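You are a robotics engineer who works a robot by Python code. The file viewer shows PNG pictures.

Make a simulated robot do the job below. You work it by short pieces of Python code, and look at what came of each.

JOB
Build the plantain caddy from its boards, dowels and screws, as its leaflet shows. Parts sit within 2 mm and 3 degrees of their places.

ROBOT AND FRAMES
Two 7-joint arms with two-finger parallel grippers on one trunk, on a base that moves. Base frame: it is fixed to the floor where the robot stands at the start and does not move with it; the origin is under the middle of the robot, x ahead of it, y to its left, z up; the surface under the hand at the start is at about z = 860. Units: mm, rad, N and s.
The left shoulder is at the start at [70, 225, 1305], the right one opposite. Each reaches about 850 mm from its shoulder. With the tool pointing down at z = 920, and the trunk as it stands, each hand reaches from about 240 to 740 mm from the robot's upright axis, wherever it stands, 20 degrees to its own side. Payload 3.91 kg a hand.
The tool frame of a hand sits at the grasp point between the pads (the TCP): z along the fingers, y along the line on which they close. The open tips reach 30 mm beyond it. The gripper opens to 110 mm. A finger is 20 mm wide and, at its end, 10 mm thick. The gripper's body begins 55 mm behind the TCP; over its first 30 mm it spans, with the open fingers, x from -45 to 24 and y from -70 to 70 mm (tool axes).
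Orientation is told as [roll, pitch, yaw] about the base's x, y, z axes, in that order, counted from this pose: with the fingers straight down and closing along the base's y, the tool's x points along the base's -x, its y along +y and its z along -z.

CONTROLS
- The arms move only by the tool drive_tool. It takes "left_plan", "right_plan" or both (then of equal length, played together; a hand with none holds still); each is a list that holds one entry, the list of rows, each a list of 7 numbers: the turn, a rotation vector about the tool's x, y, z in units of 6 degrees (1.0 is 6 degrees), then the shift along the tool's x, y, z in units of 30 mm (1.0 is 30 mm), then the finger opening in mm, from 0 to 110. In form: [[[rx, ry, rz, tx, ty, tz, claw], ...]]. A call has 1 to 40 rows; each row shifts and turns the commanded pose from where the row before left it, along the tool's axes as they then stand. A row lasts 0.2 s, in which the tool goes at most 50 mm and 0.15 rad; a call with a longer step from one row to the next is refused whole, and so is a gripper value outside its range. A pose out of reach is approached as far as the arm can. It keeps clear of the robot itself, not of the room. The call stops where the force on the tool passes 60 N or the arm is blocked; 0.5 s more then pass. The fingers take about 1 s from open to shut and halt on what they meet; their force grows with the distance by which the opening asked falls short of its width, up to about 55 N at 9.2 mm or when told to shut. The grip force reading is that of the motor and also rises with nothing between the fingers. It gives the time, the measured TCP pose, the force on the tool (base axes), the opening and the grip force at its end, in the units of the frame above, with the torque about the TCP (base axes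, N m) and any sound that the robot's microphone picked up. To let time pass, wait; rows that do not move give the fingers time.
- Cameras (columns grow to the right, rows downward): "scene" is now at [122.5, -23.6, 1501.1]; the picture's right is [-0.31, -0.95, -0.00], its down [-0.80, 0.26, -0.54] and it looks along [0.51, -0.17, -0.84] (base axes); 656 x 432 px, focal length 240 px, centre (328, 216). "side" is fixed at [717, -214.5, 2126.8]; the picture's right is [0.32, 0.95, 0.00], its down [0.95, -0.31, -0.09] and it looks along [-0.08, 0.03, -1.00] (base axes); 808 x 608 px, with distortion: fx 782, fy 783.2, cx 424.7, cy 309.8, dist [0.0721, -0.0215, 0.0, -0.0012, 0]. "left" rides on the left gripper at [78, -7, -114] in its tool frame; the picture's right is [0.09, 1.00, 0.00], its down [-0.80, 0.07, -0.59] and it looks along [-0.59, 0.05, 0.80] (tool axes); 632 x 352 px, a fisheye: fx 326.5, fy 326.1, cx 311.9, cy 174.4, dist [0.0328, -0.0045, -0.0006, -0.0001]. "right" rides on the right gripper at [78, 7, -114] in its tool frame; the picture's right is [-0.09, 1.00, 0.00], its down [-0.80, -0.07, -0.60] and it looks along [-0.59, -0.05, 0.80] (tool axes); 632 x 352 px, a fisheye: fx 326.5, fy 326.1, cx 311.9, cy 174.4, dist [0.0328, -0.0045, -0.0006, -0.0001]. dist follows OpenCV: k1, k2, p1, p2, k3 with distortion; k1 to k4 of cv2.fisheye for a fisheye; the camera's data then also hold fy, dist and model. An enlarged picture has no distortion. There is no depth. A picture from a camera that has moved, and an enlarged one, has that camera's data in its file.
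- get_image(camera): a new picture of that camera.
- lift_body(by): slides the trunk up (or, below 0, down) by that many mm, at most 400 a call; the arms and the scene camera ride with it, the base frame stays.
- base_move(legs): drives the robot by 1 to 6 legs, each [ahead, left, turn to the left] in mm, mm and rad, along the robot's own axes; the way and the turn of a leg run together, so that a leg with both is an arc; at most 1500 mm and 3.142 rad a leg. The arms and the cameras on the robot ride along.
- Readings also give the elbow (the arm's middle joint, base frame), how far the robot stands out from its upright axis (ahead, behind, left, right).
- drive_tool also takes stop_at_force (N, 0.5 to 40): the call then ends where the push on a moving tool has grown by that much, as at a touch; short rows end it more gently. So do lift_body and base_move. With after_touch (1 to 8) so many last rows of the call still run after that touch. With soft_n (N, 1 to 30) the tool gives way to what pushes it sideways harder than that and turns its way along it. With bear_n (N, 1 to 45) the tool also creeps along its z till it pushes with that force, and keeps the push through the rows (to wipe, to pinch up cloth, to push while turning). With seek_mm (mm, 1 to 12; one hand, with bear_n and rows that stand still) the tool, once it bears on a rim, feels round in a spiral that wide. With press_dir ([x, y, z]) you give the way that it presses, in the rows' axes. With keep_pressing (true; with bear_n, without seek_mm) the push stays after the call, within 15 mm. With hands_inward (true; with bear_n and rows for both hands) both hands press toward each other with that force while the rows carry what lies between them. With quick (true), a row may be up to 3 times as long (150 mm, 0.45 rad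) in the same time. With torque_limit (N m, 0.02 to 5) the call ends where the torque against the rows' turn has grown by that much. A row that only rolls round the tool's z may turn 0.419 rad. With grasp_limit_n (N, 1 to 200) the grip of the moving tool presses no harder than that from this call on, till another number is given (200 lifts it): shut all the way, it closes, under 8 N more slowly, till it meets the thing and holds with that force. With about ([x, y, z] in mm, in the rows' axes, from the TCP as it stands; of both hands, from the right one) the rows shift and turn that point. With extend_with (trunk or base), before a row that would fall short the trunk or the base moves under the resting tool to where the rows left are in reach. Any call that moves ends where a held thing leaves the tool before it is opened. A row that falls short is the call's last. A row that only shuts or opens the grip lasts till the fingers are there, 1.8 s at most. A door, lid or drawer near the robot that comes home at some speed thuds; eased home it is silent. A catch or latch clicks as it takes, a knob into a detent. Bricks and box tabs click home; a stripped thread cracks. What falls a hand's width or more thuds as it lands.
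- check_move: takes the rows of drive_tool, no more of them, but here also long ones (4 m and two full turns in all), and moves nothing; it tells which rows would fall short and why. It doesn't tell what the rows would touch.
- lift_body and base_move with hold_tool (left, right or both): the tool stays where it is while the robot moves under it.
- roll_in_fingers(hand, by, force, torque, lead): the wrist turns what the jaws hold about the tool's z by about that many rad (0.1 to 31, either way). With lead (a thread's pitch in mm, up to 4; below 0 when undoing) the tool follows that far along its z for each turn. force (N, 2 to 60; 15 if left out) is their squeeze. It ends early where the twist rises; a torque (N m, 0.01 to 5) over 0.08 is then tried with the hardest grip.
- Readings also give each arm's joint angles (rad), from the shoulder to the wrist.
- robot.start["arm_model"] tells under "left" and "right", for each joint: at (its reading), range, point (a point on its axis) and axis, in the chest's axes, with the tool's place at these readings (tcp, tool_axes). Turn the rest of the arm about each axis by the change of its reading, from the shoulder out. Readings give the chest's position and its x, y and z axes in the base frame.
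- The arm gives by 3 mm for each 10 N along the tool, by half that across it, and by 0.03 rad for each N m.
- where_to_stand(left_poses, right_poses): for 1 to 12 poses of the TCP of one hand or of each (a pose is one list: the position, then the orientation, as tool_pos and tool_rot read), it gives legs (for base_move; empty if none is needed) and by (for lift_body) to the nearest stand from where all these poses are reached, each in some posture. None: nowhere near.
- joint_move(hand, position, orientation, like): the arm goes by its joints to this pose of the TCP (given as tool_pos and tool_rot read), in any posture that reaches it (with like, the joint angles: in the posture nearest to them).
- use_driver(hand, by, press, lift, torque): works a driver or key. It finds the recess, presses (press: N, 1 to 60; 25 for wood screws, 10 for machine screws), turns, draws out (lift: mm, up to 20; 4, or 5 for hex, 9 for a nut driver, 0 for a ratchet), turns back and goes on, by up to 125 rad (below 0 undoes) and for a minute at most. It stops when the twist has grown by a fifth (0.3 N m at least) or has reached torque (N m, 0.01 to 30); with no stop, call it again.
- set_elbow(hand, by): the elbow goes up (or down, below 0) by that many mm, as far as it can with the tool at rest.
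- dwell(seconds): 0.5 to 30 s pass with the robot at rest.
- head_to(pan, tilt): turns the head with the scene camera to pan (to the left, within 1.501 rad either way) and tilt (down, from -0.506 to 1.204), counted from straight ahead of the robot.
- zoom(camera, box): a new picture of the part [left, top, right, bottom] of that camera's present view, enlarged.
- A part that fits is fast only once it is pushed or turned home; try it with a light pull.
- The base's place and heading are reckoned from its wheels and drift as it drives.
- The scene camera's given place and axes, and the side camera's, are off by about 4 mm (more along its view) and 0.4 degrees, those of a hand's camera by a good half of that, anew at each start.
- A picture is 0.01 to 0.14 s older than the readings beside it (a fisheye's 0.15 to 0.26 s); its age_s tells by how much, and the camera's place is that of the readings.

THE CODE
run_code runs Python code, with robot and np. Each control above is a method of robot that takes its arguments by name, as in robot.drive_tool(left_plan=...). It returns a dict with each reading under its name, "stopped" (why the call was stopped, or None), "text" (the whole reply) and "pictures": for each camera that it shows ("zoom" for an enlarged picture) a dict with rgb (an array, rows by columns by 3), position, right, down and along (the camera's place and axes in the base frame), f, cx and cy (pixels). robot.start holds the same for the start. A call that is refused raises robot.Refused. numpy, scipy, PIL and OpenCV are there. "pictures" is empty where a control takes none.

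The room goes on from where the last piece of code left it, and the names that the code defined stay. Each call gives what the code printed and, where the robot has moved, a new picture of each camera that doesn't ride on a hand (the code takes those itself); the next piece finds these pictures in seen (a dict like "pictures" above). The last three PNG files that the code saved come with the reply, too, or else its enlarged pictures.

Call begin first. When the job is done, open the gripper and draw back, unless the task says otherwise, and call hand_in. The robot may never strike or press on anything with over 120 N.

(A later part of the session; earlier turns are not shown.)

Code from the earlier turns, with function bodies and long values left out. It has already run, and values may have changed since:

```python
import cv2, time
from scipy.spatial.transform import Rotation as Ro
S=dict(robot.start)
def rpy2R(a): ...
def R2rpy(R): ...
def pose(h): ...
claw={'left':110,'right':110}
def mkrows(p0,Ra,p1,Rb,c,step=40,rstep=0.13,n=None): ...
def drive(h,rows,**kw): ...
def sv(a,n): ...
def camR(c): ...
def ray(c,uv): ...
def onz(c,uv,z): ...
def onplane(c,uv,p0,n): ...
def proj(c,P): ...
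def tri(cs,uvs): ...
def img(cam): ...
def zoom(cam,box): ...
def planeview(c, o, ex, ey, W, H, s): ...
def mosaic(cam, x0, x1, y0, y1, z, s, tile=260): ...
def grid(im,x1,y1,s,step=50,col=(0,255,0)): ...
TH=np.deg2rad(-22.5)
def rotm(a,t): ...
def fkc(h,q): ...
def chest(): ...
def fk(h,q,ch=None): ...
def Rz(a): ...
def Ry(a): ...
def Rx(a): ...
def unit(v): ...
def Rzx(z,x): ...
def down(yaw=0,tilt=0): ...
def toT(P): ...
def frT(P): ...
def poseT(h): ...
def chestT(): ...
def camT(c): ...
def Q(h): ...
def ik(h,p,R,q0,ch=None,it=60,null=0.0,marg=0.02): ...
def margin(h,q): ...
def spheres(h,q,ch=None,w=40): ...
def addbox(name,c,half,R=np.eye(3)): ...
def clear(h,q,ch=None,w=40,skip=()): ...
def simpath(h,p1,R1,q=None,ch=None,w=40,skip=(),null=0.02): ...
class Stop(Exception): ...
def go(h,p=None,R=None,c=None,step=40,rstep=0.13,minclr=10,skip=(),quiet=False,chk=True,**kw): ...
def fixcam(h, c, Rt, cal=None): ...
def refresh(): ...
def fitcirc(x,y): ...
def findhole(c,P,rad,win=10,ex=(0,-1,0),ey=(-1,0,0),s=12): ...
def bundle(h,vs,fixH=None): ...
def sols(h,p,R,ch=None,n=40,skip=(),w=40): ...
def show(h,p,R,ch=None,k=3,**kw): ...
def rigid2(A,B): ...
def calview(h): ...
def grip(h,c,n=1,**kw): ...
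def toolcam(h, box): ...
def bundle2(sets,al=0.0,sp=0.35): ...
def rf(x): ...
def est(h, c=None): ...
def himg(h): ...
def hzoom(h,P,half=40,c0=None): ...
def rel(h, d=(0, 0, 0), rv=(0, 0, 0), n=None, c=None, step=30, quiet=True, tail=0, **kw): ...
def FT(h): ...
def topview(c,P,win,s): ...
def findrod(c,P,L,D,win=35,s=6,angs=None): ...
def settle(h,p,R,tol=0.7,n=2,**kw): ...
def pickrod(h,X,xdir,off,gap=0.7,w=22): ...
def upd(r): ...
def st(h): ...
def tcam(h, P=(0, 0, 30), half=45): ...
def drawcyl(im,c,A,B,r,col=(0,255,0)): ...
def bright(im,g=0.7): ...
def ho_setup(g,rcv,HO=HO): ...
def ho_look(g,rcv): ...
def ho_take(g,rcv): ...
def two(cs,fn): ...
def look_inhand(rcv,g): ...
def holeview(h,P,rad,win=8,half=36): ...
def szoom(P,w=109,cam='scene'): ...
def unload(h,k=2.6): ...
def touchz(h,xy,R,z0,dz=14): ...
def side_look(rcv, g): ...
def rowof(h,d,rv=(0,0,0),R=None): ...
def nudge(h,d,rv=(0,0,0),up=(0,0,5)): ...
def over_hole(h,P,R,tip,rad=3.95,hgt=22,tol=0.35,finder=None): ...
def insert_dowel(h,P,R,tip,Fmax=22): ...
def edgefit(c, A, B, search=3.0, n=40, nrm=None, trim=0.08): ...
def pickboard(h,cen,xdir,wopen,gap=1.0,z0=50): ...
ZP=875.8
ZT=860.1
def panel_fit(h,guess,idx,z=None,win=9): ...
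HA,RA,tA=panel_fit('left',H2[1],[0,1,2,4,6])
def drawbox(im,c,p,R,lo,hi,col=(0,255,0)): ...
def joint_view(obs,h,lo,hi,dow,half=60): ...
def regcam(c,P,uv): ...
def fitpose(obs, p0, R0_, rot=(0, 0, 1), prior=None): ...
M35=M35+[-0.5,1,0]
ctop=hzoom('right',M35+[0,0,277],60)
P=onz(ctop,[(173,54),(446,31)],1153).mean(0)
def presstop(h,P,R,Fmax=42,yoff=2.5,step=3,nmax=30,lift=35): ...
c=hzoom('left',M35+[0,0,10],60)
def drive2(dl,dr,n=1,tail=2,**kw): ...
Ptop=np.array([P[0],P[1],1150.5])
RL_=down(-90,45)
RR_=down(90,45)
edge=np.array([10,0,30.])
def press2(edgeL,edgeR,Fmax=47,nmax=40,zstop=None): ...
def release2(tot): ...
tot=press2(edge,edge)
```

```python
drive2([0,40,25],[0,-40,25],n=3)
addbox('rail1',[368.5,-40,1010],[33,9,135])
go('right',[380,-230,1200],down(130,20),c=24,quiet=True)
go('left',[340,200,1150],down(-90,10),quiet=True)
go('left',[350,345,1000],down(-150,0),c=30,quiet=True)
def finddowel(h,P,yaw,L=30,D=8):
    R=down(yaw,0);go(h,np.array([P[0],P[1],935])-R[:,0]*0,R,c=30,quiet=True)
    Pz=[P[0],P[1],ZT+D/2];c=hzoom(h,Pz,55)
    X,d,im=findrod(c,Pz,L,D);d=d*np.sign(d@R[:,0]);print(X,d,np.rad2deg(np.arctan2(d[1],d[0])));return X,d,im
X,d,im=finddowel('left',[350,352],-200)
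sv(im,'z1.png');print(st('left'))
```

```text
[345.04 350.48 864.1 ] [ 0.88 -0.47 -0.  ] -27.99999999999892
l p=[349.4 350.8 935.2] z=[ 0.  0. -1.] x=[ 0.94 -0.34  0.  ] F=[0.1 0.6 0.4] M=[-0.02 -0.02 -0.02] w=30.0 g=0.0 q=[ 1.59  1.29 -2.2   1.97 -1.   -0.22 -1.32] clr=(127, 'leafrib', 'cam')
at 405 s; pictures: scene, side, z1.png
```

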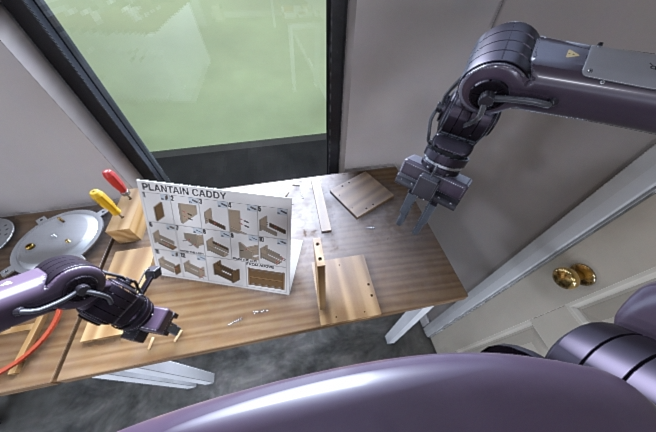

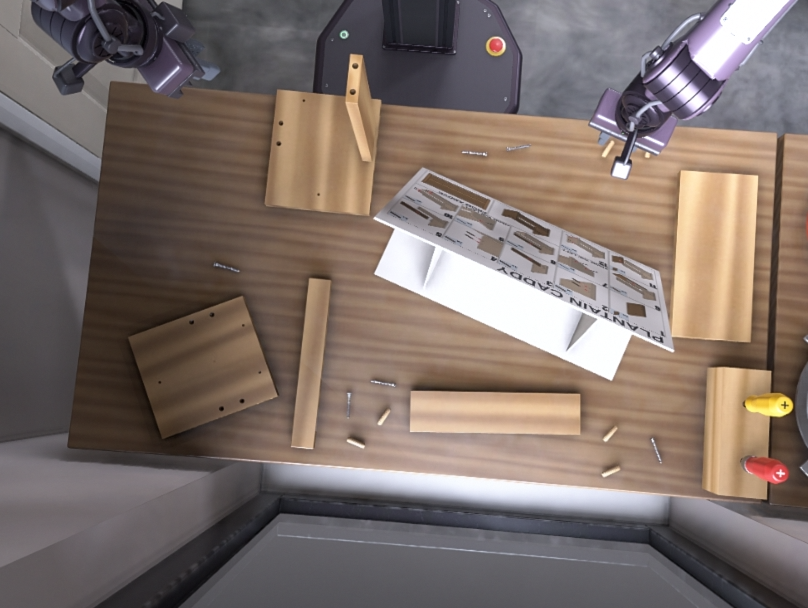

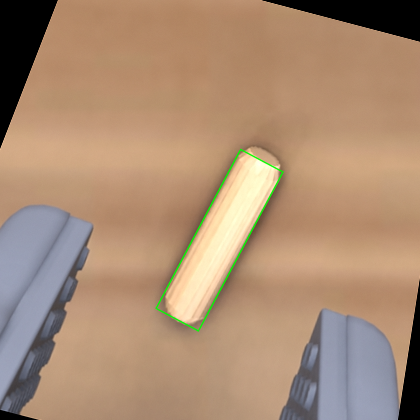

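```python
pickrod('left',X,d,13.8)
go('left',[360,300,1150],down(-150,0),quiet=True)
go('left',[390,150,1240],down(-90,45),quiet=True)
go('right',[390,-200,1270],down(90,45),quiet=True)
HO2=np.array([400,20,1215.])
Rg,Rr=ho_setup('left','right',HO2)
def ho_take(g,rcv):
    pg,Rg_=est(g);Rr_=np.array([Rg_[:,2],-Rg_[:,1],Rg_[:,0]]).T
    tgt=pg+Rg_@[-13.5,0,26.5]-Rr_@[0,0,30]
    pe,Re=est(rcv)
    r=rel(rcv,tgt-pe-Rr_[:,2]*12,np.rad2deg(Ro.from_matrix(Rr_@Re.T).as_rotvec()),n=4,tail=2)
    pe,Re=est(rcv);pg2,_=est(g);tgt=tgt+(pg2-pg)/2
    r=rel(rcv,tgt-pe,n=5,stop_at_force=4)
    if r['stopped']: raise Stop('touched in handover')
    grip(rcv,0);print('both',S[rcv+'_gripper_width'],FT(rcv),FT(g))
    grip(g,24)
    rel(g,Rg_@[25,0,-10],n=2,tail=1);print(st(rcv))
ho_take('left','right')
ca,cb,p,R=side_look('right','left')
```

```text
touch [357.95 344.55 888.69] True
grip 5.9 55.2 [-0.02  0.52  0.9 ]
l p=[357.5 344.1 930.7] z=[-0. -0. -1.] x=[ 0.88 -0.47  0.  ] F=[0.2 1.5 0.3] M=[-0.05 -0.01  0.03] w=5.9 g=54.9 q=[ 1.57  1.26 -2.16  1.95 -1.   -0.21 -1.44] clr=(118, 'leafrib', 'cam')
l p=[ 400.7   49.  1223.8] z=[-0.   -0.71 -0.71] x=[ 0.01  0.71 -0.71] F=[ 0.9  0.  -0.3] M=[0.01 0.   0.01] w=5.9 g=55.0 q=[ 2.06  1.02 -1.96  2.21 -0.65  0.46  1.42] clr=(84, 'rail1', 'fing')
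r p=[ 400.1  -34.8 1268.2] z=[ 0.    0.71 -0.71] x=[-0.01 -0.71 -0.71] F=[0.6 0.2 0. ] M=[0.01 0.03 0.  ] w=24.1 g=0.1 q=[ 2.15  1.01 -1.9   2.21 -0.68  0.52  1.54] clr=(101, 'rail1', 'fing')
both 6.2 [ 0.75 -0.29  0.07] [-0.67  0.28  0.16]
r p=[ 397.6   -0.1 1234.8] z=[ 0.    0.71 -0.7 ] x=[-0.   -0.7  -0.71] F=[ 1.2 -0.1 -0.1] M=[-0.02 -0.01  0.01] w=6.2 g=55.0 q=[ 2.07  0.9  -1.93  2.21 -0.59  0.39  1.56] clr=(81, 'rail1', 'fing')
[ 0.17 -0.72 -0.67]
at 433 s; pictures: scene, side, z1.png
```

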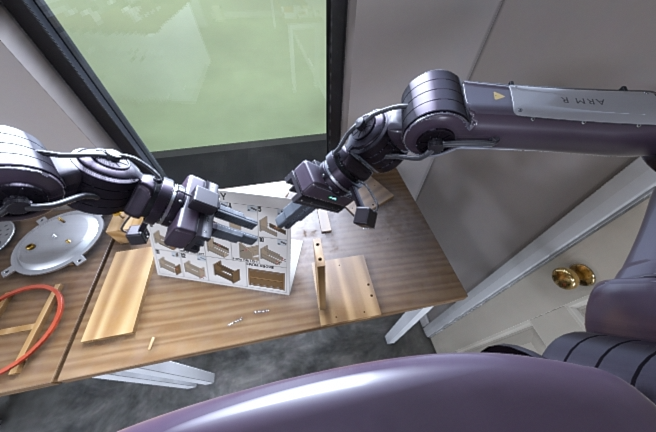

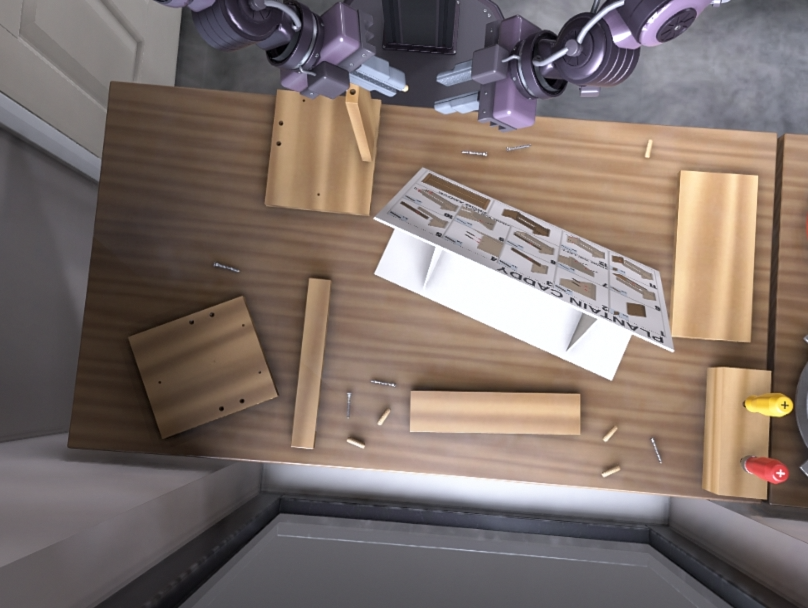

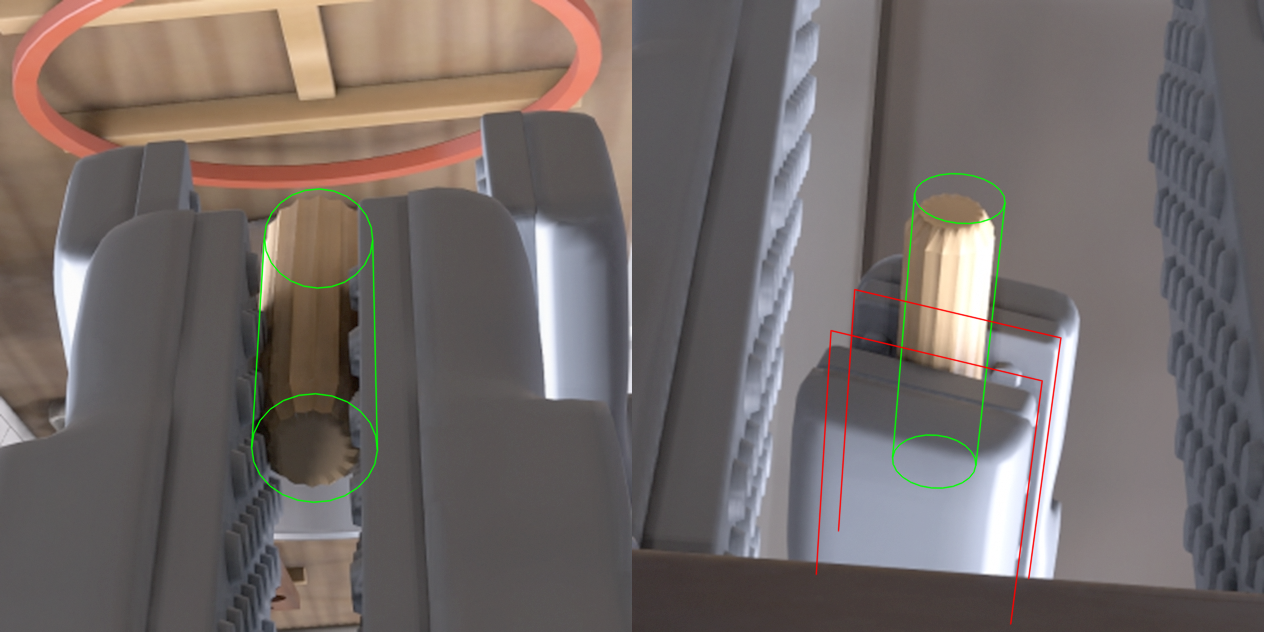

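```python
go('left',[370,250,1200],down(-120,10),quiet=True)
go('right',[390,-200,1240],down(110,10),quiet=True)
go('right',[360,-200,1000],down(100,0),quiet=True)
X2=insert_dowel('right',HA[2]+[-0.5,1,0],down(100,0),np.array([0.3,0,44.8]),Fmax=11)
print(presstop('right',X2+[0,0,24],down(100,0),Fmax=38))
grip('right',24);X4,_=holeview('right',HA[4],3.95);c=hzoom('right',(X2+X4)/2,60)
go('left',[350,400,1000],down(-170,0),c=30,quiet=True)
X,d,im=finddowel('left',[343,416],-187)
sv(np.hstack([bright(c['rgb'])[:420],im]),'z1.png')
```

```text
hole [ 350.88 -185.86  875.8 ] err [ -0.22   0.08 -22.25]
first stop depth 4.050591928500921 [ 0.01 -1.08  1.6 ]
[(4.1, 4), (5.6, 9), (6.4, 11), (7.6, 15)]
[(897.4, 1), (897.3, 9), (896.9, 16), (895.0, 20), (894.6, 27), (894.5, 34), (894.5, 39)] [-2.95 -3.96 38.86]
894.5181466339947
[337.98 414.77 864.1 ] [ 0.99 -0.12 -0.  ] -7.000000000004812
at 468 s; pictures: scene, side, z1.png
```

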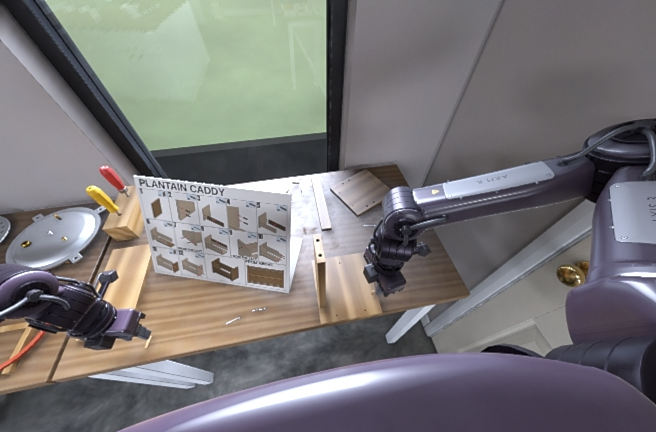

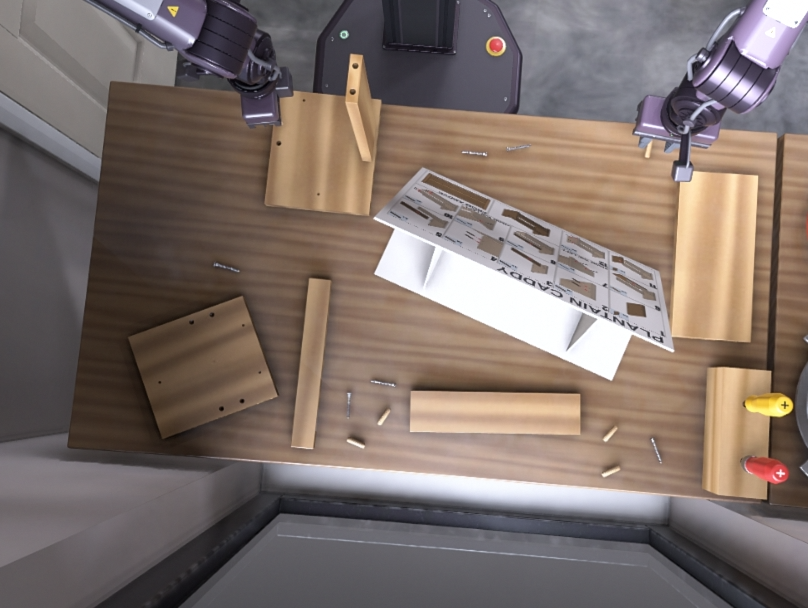

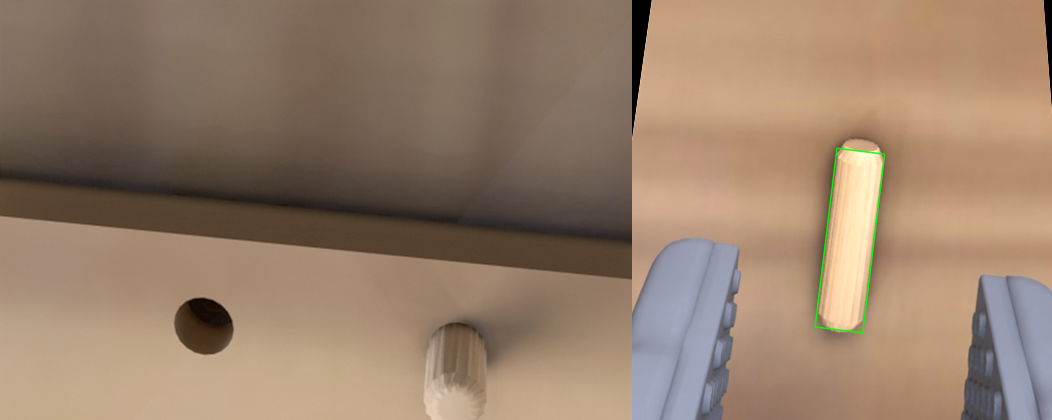

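```python
pickrod('left',X,d,13.8)
go('left',[360,330,1150],down(-150,0),quiet=True)
go('left',[390,150,1240],down(-90,45),quiet=True)
go('right',[390,-230,1220],down(100,0),quiet=True)
go('right',[390,-200,1270],down(90,45),quiet=True)
Rg,Rr=ho_setup('left','right',HO2)
ho_take('left','right')
ca,cb,p,R=side_look('right','left')
```

```text
touch [351.06 413.67 890.55] True
grip 6.2 55.3 [-0.12  0.24  0.51]
l p=[352.5 414.2 931.4] z=[ 0.  0. -1.] x=[ 0.99 -0.12  0.  ] F=[-0.2 -0.3 -0.6] M=[ 0.04 -0.01 -0.03] w=6.2 g=55.2 q=[ 1.92  1.39 -2.49  1.9  -0.99 -0.12 -1.26] clr=(122, 'table', 'body')
l p=[ 400.5   49.3 1224.9] z=[ 0.01 -0.71 -0.71] x=[-0.    0.71 -0.71] F=[-0.2  0.5  0. ] M=[0.01 0.05 0.02] w=6.2 g=54.7 q=[ 2.09  1.02 -1.98  2.21 -0.64  0.46  1.43] clr=(85, 'rail1', 'fing')
r p=[ 398.6  -32.2 1267.2] z=[-0.    0.71 -0.71] x=[ 0.   -0.71 -0.71] F=[-0.6 -0.3 -0.4] M=[-0.01  0.02 -0.01] w=24.0 g=0.0 q=[ 2.25  0.98 -2.02  2.22 -0.6   0.53  1.57] clr=(101, 'rail1', 'fing')
both 6.0 [-0.73 -0.15  0.22] [ 0.54  0.19 -0.03]
r p=[ 400.8    0.4 1237.7] z=[-0.    0.71 -0.71] x=[ 0.   -0.71 -0.71] F=[-0.4  0.3 -0.5] M=[-0.01  0.01  0.01] w=6.0 g=55.2 q=[ 2.15  0.87 -2.01  2.19 -0.54  0.42  1.59] clr=(82, 'rail1', 'fing')
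[ 0.16 -0.73 -0.67]
at 498 s; pictures: scene, side, z1.png
```

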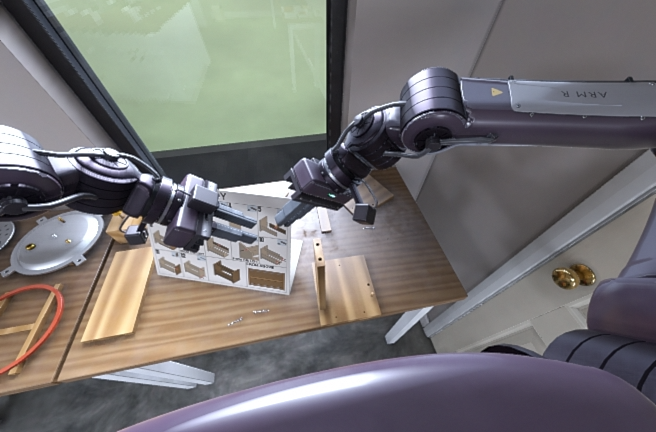

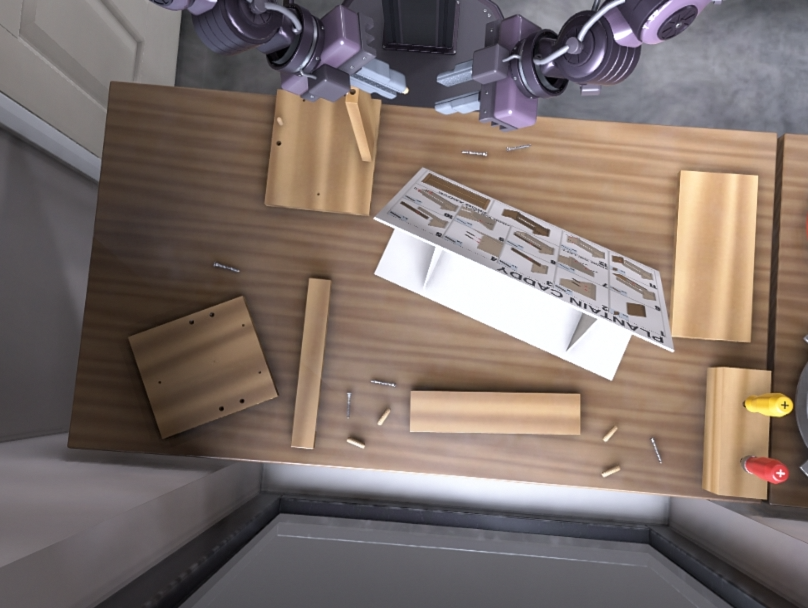

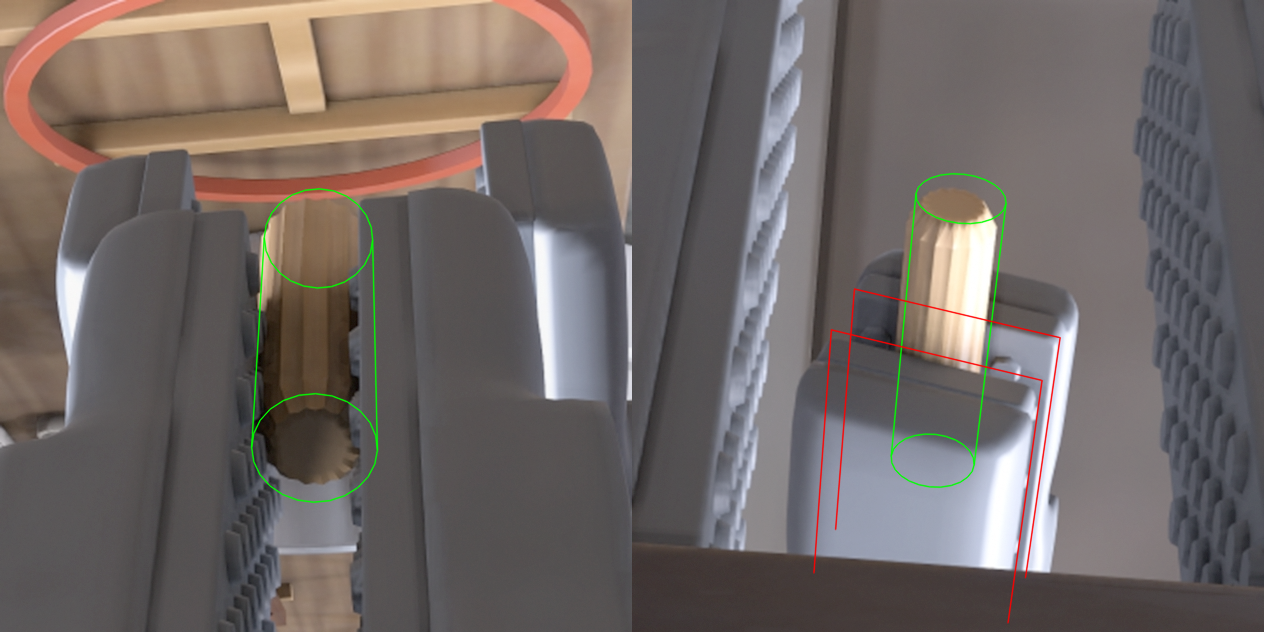

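```python
go('left',[370,250,1230],down(-120,10),quiet=True)
go('right',[390,-200,1240],down(110,10),quiet=True)
go('right',[385,-200,1000],down(100,0),quiet=True)
X4=insert_dowel('right',X4,down(100,0),np.array([0.3,0,44.9]),Fmax=11)
print(presstop('right',X4+[0,0,24],down(100,0),Fmax=38))
grip('right',24);c=hzoom('right',(X2+X4)/2,70);sv(bright(c['rgb']),'z1.png')
def chat(u,v,hd=0,z=1365): return np.array([u+3,v,z]),Rz(hd)
for (u,v,hd,z) in[(100,300,0,1365),(120,300,0,1305),(60,200,25,1365),(100,200,25,1340)]:
    print(u,v,hd,z);show('right',[792,193,890],down(273,0),chat(u,v,hd,z),k=2,n=14,w=88)
for (u,v,hd,z) in[(100,0,0,1365),(120,0,0,1335)]:
    print(u,v,hd,z);show('left',[792,193,890],down(-87,0),chat(u,v,hd,z),k=2,n=14,w=88)
```

```text
hole [ 384.27 -186.37  875.8 ] err [  0.22  -0.32 -22.19]
hole [ 384.31 -187.1   875.8 ] err [  0.32  -0.6  -22.04]
hole [ 383.22 -187.4   875.8 ] err [ -0.53  -0.15 -21.84]
hole [ 383.39 -186.8   875.8 ] err [ -0.01   0.27 -22.04]
first stop depth 5.184954990358506 [ 0.91  0.16 -1.7 ]
[(5.2, 4), (5.7, 8), (7.3, 11)]
[(898.1, 2), (898.4, 11), (896.8, 15), (895.5, 19), (894.4, 23), (894.5, 31), (893.6, 38), (894.8, 41)] [-2.63 -6.19 41.47]
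894.8070342728238
100 300 0 1365
right [792, 193, 890] z [ 0.  0. -1.] x [-0.05  1.    0.  ]
120 300 0 1305
right [792, 193, 890] z [ 0.  0. -1.] x [-0.05  1.    0.  ]
     0.23 [ 0.99 -0.17 -0.1   0.4   0.06 -1.4   1.66] (-54, 'leaf', 'fore') elb [ 447.  129. 1161.]
60 200 25 1365
right [792, 193, 890] z [ 0.  0. -1.] x [-0.05  1.    0.  ]
100 200 25 1340
right [792, 193, 890] z [ 0.  0. -1.] x [-0.05  1.    0.  ]
     0.51 [ 0.69  0.13  0.11  0.8  -0.39 -1.5   2.17] (-58, 'leaf', 'fore') elb [ 459.   74. 1124.]
     0.41 [ 1.35  0.26 -2.16  0.45 -1.05  0.45 -2.38] (35, 'leaf', 'fore') elb [ 540.   90. 1266.]
100 0 0 1365
left [792, 193, 890] z [ 0.  0. -1.] x [-0.05  1.    0.  ]
120 0 0 1335
left [792, 193, 890] z [ 0.  0. -1.] x [-0.05  1.    0.  ]
     0.3 [ 0.99 -0.02 -0.07  0.34 -0.19 -1.32 -1.28] (-48, 'leaf', 'fore') elb [ 450.  220. 1187.]
at 535 s; pictures: scene, side, z1.png
```

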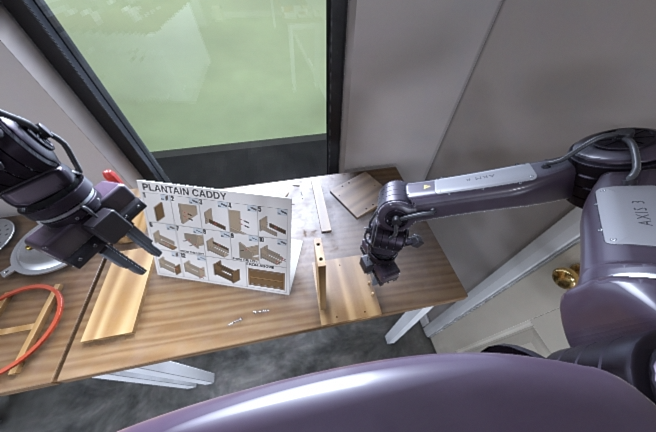

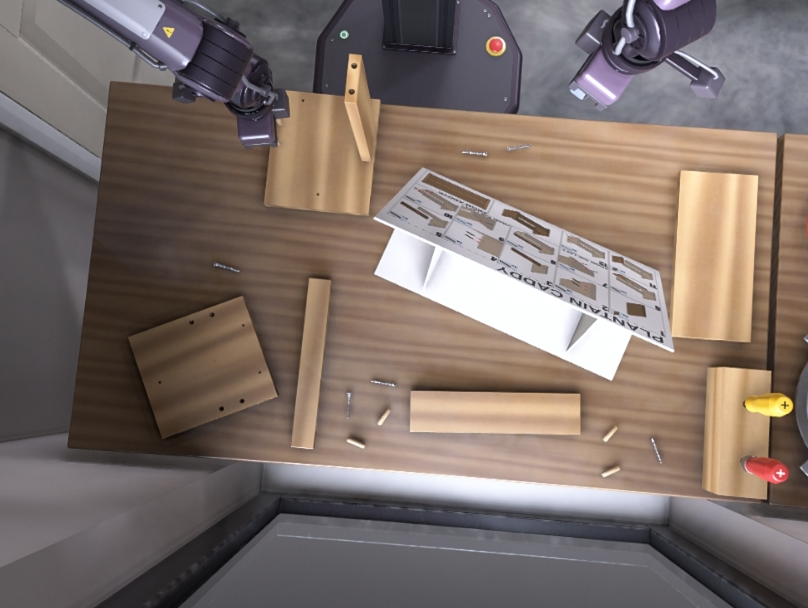

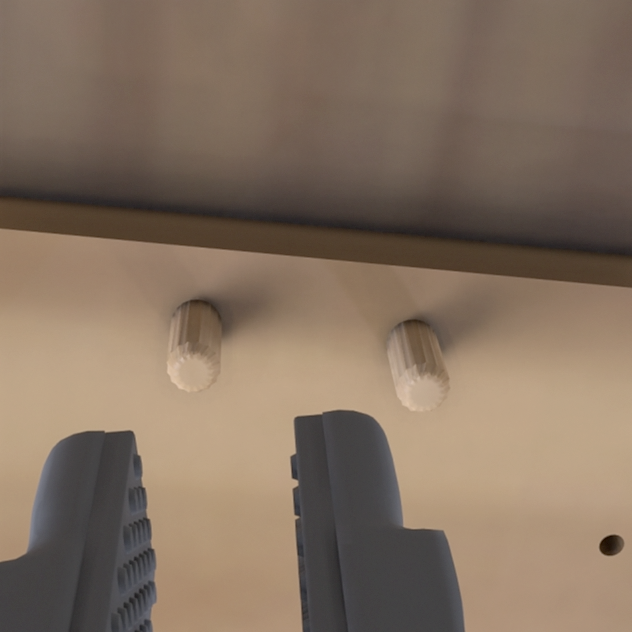

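```python
go('right',[390,-250,1230],down(150,0),c=88,quiet=True)
go('left',[420,300,1200],down(-150,0),c=110,quiet=True)
go('left',[400,330,1150],down(-145,25),quiet=True)
cA=himg('left');sv(cv2.resize(cA['rgb'],None,fx=2,fy=2)[::-1,::-1],'z1.png')
go('left',[330,400,1150],down(-125,25),quiet=True)
cB=himg('left');sv(cv2.resize(cB['rgb'],None,fx=2,fy=2)[::-1,::-1],'z2.png');print(st('left'))
```

```text
Traceback (most recent call last):
  File "code55", line 6, in <module>
    go('left',[330,400,1150],down(-125,25),quiet=True)
    ~~^^^^^^^^^^^^^^^^^^^^^^^^^^^^^^^^^^^^^^^^^^^^^^^^
  File "code8", line 91, in go
    if 'every row is in reach' not in t: raise Stop(t)
                                         ^^^^^^^^^^^^^
Stop: left hand would fall short: row 2, 3 (row 2: joint 3, 5 at its end (1 is at the shoulder); short by 28.0 mm and 0.087 rad; another posture of the arm reaches the last pose; with extend_with the robot looks for a place from which the rows are in reach)
at 540 s; pictures: scene, side, z1.png
```

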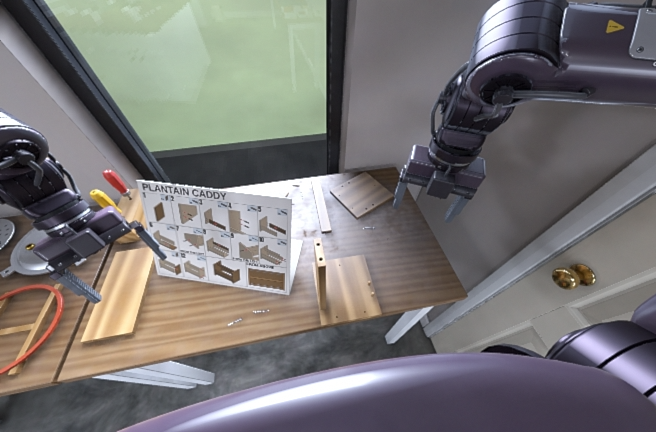

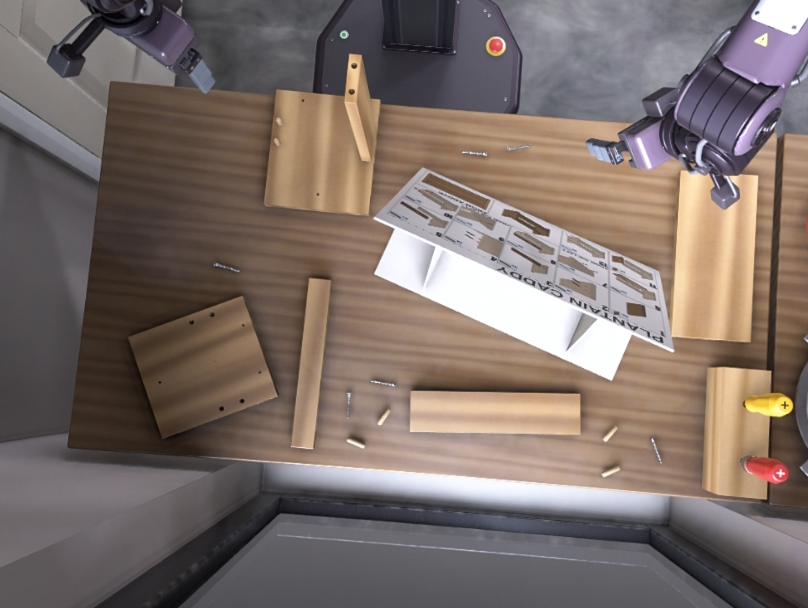

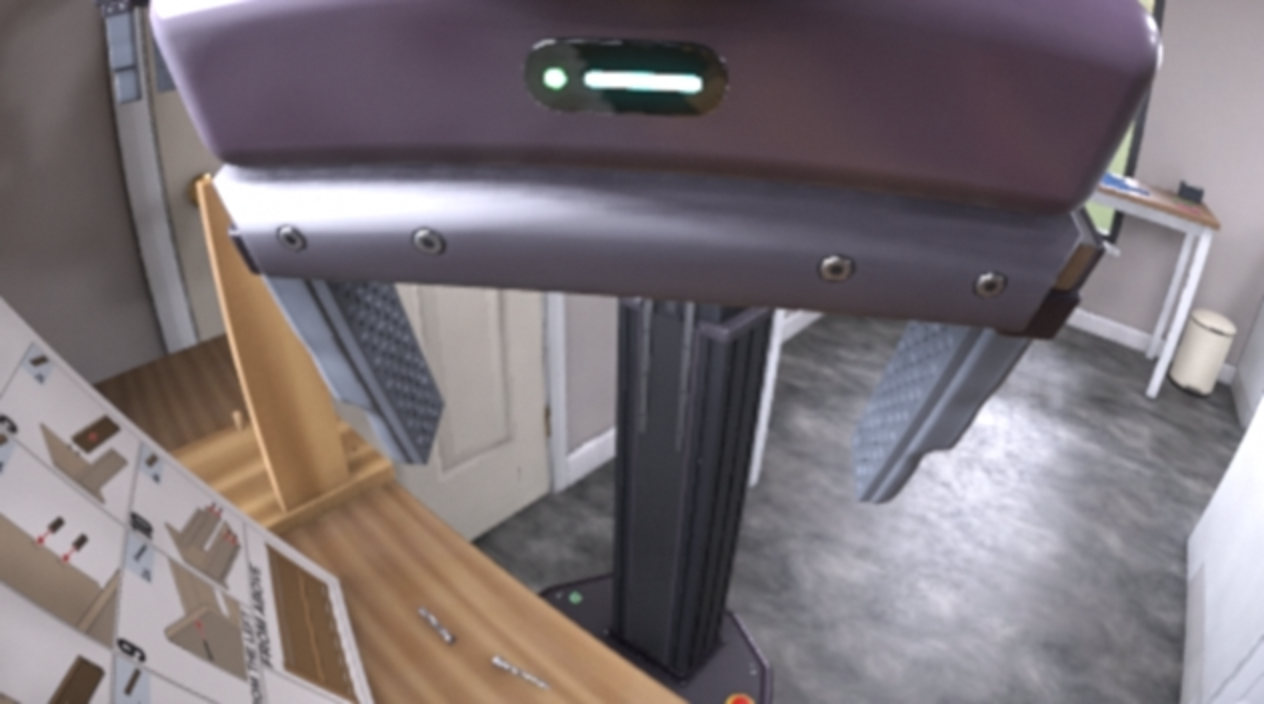

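```python
def baseT():
    x,y,hd=S['robot x, y, heading'];p=toT([x,y,0]);return p[0],p[1],np.rad2deg(hd-TH)
def base_to(u,v,hd=0,minclr=25,**kw):
    u0,v0,h0=baseT();cp,cR=chestT();worst=(1e9,)
    for s in np.linspace(0,1,12):
        Rr=Rz((hd-h0)*s);ch=(np.array([u0+(u-u0)*s,v0+(v-v0)*s,0])+Rr@(cp-[u0,v0,0]),Rr@cR)
        for h in('left','right'):
            c=clear(h,Q(h),ch,claw[h])
            if c[0]<worst[0]: worst=c+(h,)
    if worst[0]<minclr: raise Stop(f'base clearance {worst}')
    d=Rz(-h0)@[u-u0,v-v0,0];t=np.deg2rad(hd-h0);legs=[]
    if abs(t)>0.01:
        # arc leg that ends at the wanted place
        M=np.array([[np.sin(t),np.cos(t)-1],[1-np.cos(t),np.sin(t)]])/t;a=np.linalg.solve(M,d[:2]);legs=[[float(a[0]),float(a[1]),float(t)]]
    else: legs=[[float(d[0]),float(d[1]),float(t)]]
    r=upd(robot.base_move(legs=legs,**kw));print('base',np.round(baseT(),1),worst,r['stopped'])
    if r['stopped']: raise Stop(r['stopped'])
for (u,v,hd,z) in[(160,250,20,1365),(160,300,10,1365)]:
    print(u,v,hd,z);show('right',[792,193,890],down(273,0),chat(u,v,hd,z),k=3,n=20,w=88);show('right',[792,193,890],down(93,0),chat(u,v,hd,z),k=3,n=20,w=88)
go('left',[380,260,1280],down(-110,10));go('right',[400,-220,1290],down(200,0))
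```

```text
160 250 20 1365
right [792, 193, 890] z [ 0.  0. -1.] x [-0.05  1.    0.  ]
     0.46 [ 0.47  0.08  0.13  1.07 -0.45 -1.55  2.17] (-57, 'leaf', 'fore') elb [ 454.   91. 1108.]
     0.42 [ 1.33  0.47 -1.97  0.89 -1.04  0.14 -2.35] (52, 'leafrib', 'body') elb [ 592.   41. 1294.]
     0.41 [ 0.46  0.01  0.04  1.09  0.35 -1.55  1.48] (-41, 'leaf', 'fore') elb [ 446.  110. 1107.]
right [792, 193, 890] z [ 0.  0. -1.] x [ 0.05 -1.    0.  ]
     0.48 [ 0.57  0.17  0.08  0.92 -0.98 -1.45 -0.45] (-41, 'leaf', 'fore') elb [ 485.   74. 1128.]
     0.46 [ 0.46  0.07  0.12  1.09 -0.35 -1.55 -1.06] (-54, 'leaf', 'fore') elb [ 450.   93. 1107.]
     0.4 [ 0.49 -0.01  0.03  1.05  0.54 -1.54 -1.84] (-43, 'leaf', 'fore') elb [ 450.  117. 1110.]
160 300 10 1365
right [792, 193, 890] z [ 0.  0. -1.] x [-0.05  1.    0.  ]
     0.45 [ 0.6   0.05 -0.    0.88 -0.5  -1.48  2.17] (-46, 'leaf', 'fore') elb [ 453.  108. 1131.]
     0.4 [ 1.31  0.23 -2.01  0.62 -1.07  0.23 -2.51] (52, 'leaf', 'fore') elb [ 555.   89. 1282.]
     0.38 [ 0.56 -0.02 -0.02  0.94  0.07 -1.51  1.65] (-46, 'leaf', 'fore') elb [ 440.  127. 1123.]
right [792, 193, 890] z [ 0.  0. -1.] x [ 0.05 -1.    0.  ]
     0.38 [ 0.56 -0.02 -0.02  0.94  0.14 -1.5  -1.55] (-48, 'leaf', 'fore') elb [ 440.  130. 1124.]
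     0.33 [ 0.6  -0.07 -0.02  0.88  0.52 -1.47 -1.9 ] (-53, 'leaf', 'fore') elb [ 446.  146. 1131.]
     0.29 [ 1.23  0.24 -1.71  0.53 -1.17  0.02  0.44] (46, 'leaf', 'fore') elb [ 549.   90. 1264.]
l p=[ 381.3  260.4 1281.1] z=[-0.06 -0.16 -0.98] x=[ 0.34  0.93 -0.18] F=[ 0.2  0.2 -0.3] M=[-0.    0.01  0.  ] w=109.7 g=0.0 q=[ 2.7   1.01 -2.3   2.08 -1.48  0.74  0.56] clr=(248, 'leaf', 'fing')
r p=[ 400.2 -219.3 1288. ] z=[-0. -0. -1.] x=[ 0.94  0.35 -0.  ] F=[-0.6 -0.4  0.3] M=[-0.01  0.03 -0.04] w=88.5 g=0.0 q=[ 2.71  0.78 -2.28  2.09 -1.39  0.72 -0.83] clr=(157, 'wall', 'upper')
at 544 s; pictures: scene, side
```

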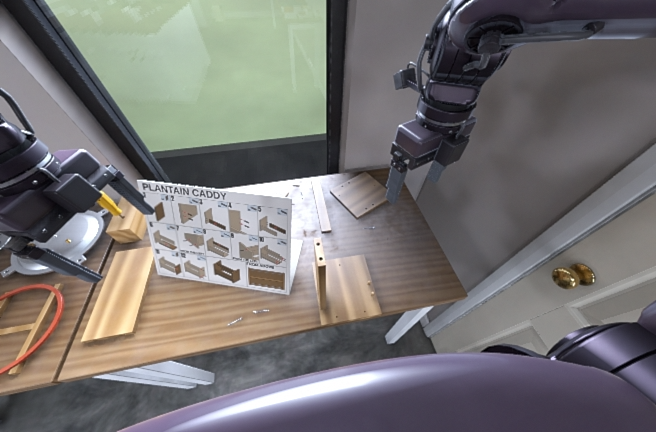

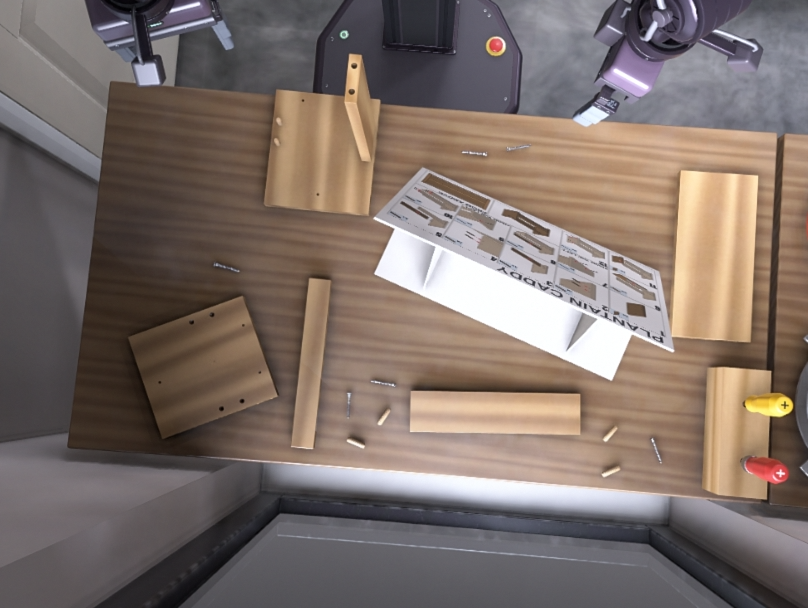

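```python
base_to(160,250,20)
print(st('right'))
go('right',[770,170,1200],down(273,0))
def gostep(h,p,R=None,n=4,minclr=15,**kw):
    p0,R0_=poseT(h);R=R0_ if R is None else R;rv=Ro.from_matrix(R0_.T@R).as_rotvec()
    for s in np.linspace(0,1,n+1)[1:]:
        go(h,p0+(np.array(p)-p0)*s,R0_@Ro.from_rotvec(rv*s).as_matrix(),quiet=True,minclr=minclr,**kw)
        c=clear(h,Q(h),w=claw[h],skip=kw.get('skip',()))
        if c[0]<minclr: raise Stop(f'actual clearance {c}')
    print(st(h))
gostep('right',[795,200,1040],down(273,0),3)
c=hzoom('right',[795,193,876],150);sv(c['rgb'],'z1.png');cR1=c
```

```text
base [162.8 254.3  19.5] (122, 'rail1', 'fing', 'right') None
r p=[ 611.2  178.6 1288.4] z=[-0.   -0.01 -1.  ] x=[ 0.78  0.63 -0.01] F=[-0.6  0.6  0.1] M=[-0.    0.01  0.01] w=88.5 g=0.1 q=[ 2.71  0.78 -2.28  2.09 -1.39  0.72 -0.82] clr=(133, 'leaf', 'fing')
r p=[ 771.3  166.1 1200.5] z=[ 0.   -0.01 -1.  ] x=[-0.05  1.   -0.01] F=[0.7 0.2 0.6] M=[ 0.03  0.01 -0.01] w=88.5 g=0.1 q=[ 2.31  0.61 -2.43  1.52 -1.22  0.59 -2.1 ] clr=(82, 'back', 'body')
r p=[ 794.6  200.3 1040.6] z=[-0.  0. -1.] x=[-0.05  1.    0.  ] F=[-0.1 -0.   0.6] M=[ 0.   -0.01 -0.04] w=88.5 g=0.0 q=[ 1.81  0.57 -2.21  1.29 -1.12  0.33 -2.12] clr=(56, 'back', 'body')
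at 552 s; pictures: scene, side, z1.png
```

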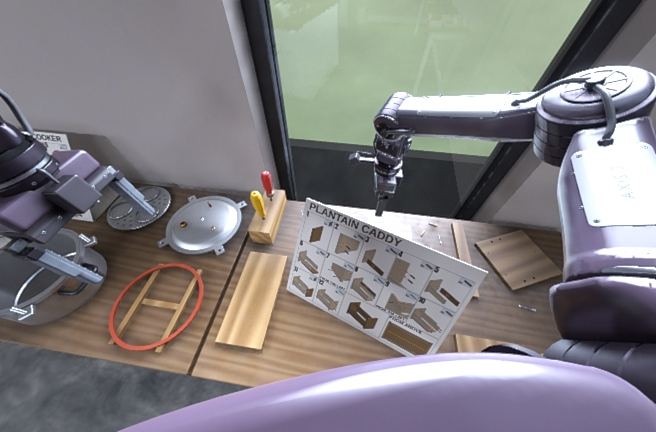

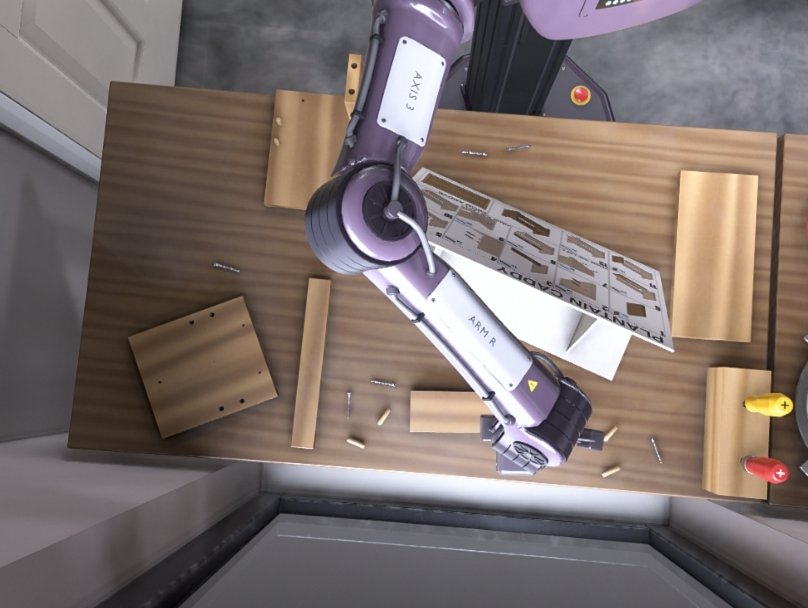

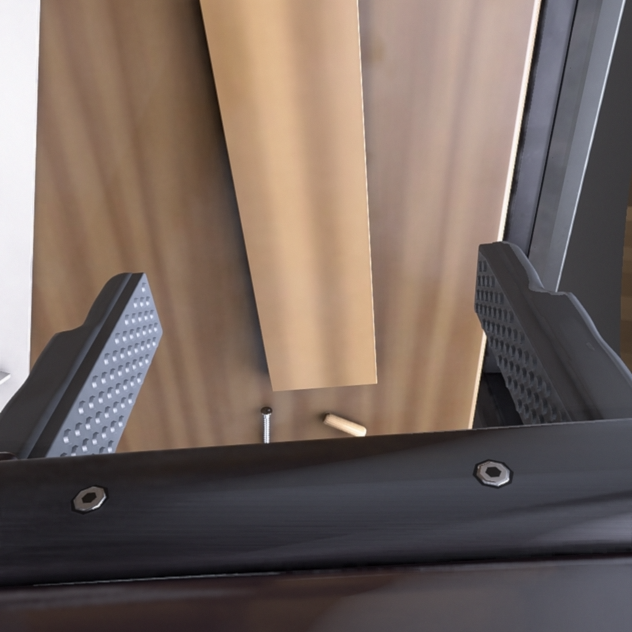

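```python
A,B,Cc,D=onz(cR1,[(273,390.5),(377,383),(200,0),(358,0)],ZP);print(A,B,Cc,D,np.linalg.norm(A-B))
dl=unit(unit(Cc-A)+unit(D-B));cen=(A+B)/2+dl*134;print(cen,dl)
gostep('right',[cen[0],cen[1],945],Rzx([0,0,-1],dl),3)
pG,RG=pickboard('right',cen,dl,88);print(pG,np.round(RG,4).tolist());print(st('right'))
rel('right',[0,0,40],n=4,tail=3);print(st('right'))
gostep('right',[790,170,1230],None,5)
sv(img('right')['rgb'],'r.png')
```

```text
[763.17  60.27 875.8 ] [826.21  63.79 875.8 ] [750.31 260.87 875.8 ] [814.13 258.66 875.8 ] 63.1384734978215
[786.26 195.76 875.8 ] [-0.06  1.    0.  ]
r p=[786.6 196.6 944.5] z=[-0.01  0.   -1.  ] x=[-0.06  1.    0.  ] F=[ 0.   0.  -0.8] M=[-0.01 -0.02  0.  ] w=88.5 g=0.1 q=[ 1.56  0.54 -2.16  1.16 -1.    0.22 -2.17] clr=(45, 'leafrib', 'body')
touch [786.04 195.55 890.44] True
grip 63.7 54.9 [-0.67  0.28  1.1 ]
[786.48 195.6  891.32] [[-0.0602, 0.9982, -0.0012], [0.9982, 0.0602, 0.0007], [0.0008, -0.0012, -1.0]]
r p=[786.5 196.3 891.1] z=[-0.  0. -1.] x=[-0.06  1.    0.  ] F=[-0.7  0.3  1.1] M=[ 0.12 -0.11 -0.01] w=63.7 g=54.9 q=[ 1.44  0.47 -2.18  1.02 -0.92  0.22 -2.2 ] clr=(43, 'leafrib', 'body')
r p=[786.2 194.2 930.7] z=[-0.  0. -1.] x=[-0.06  1.    0.  ] F=[-0.  0. -2.] M=[ 0.04 -0.   -0.01] w=63.7 g=55.1 q=[ 1.53  0.53 -2.16  1.14 -0.98  0.21 -2.18] clr=(43, 'leafrib', 'body')
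r p=[ 790.4  171.2 1229.4] z=[-0.  0. -1.] x=[-0.06  1.    0.  ] F=[ 0.2  0.7 -2.4] M=[ 0.04 -0.   -0.02] w=63.7 g=54.6 q=[ 2.25  0.59 -2.32  1.36 -1.37  0.6  -2.24] clr=(61, 'back', 'body')
at 569 s; pictures: scene, side, r.png
```

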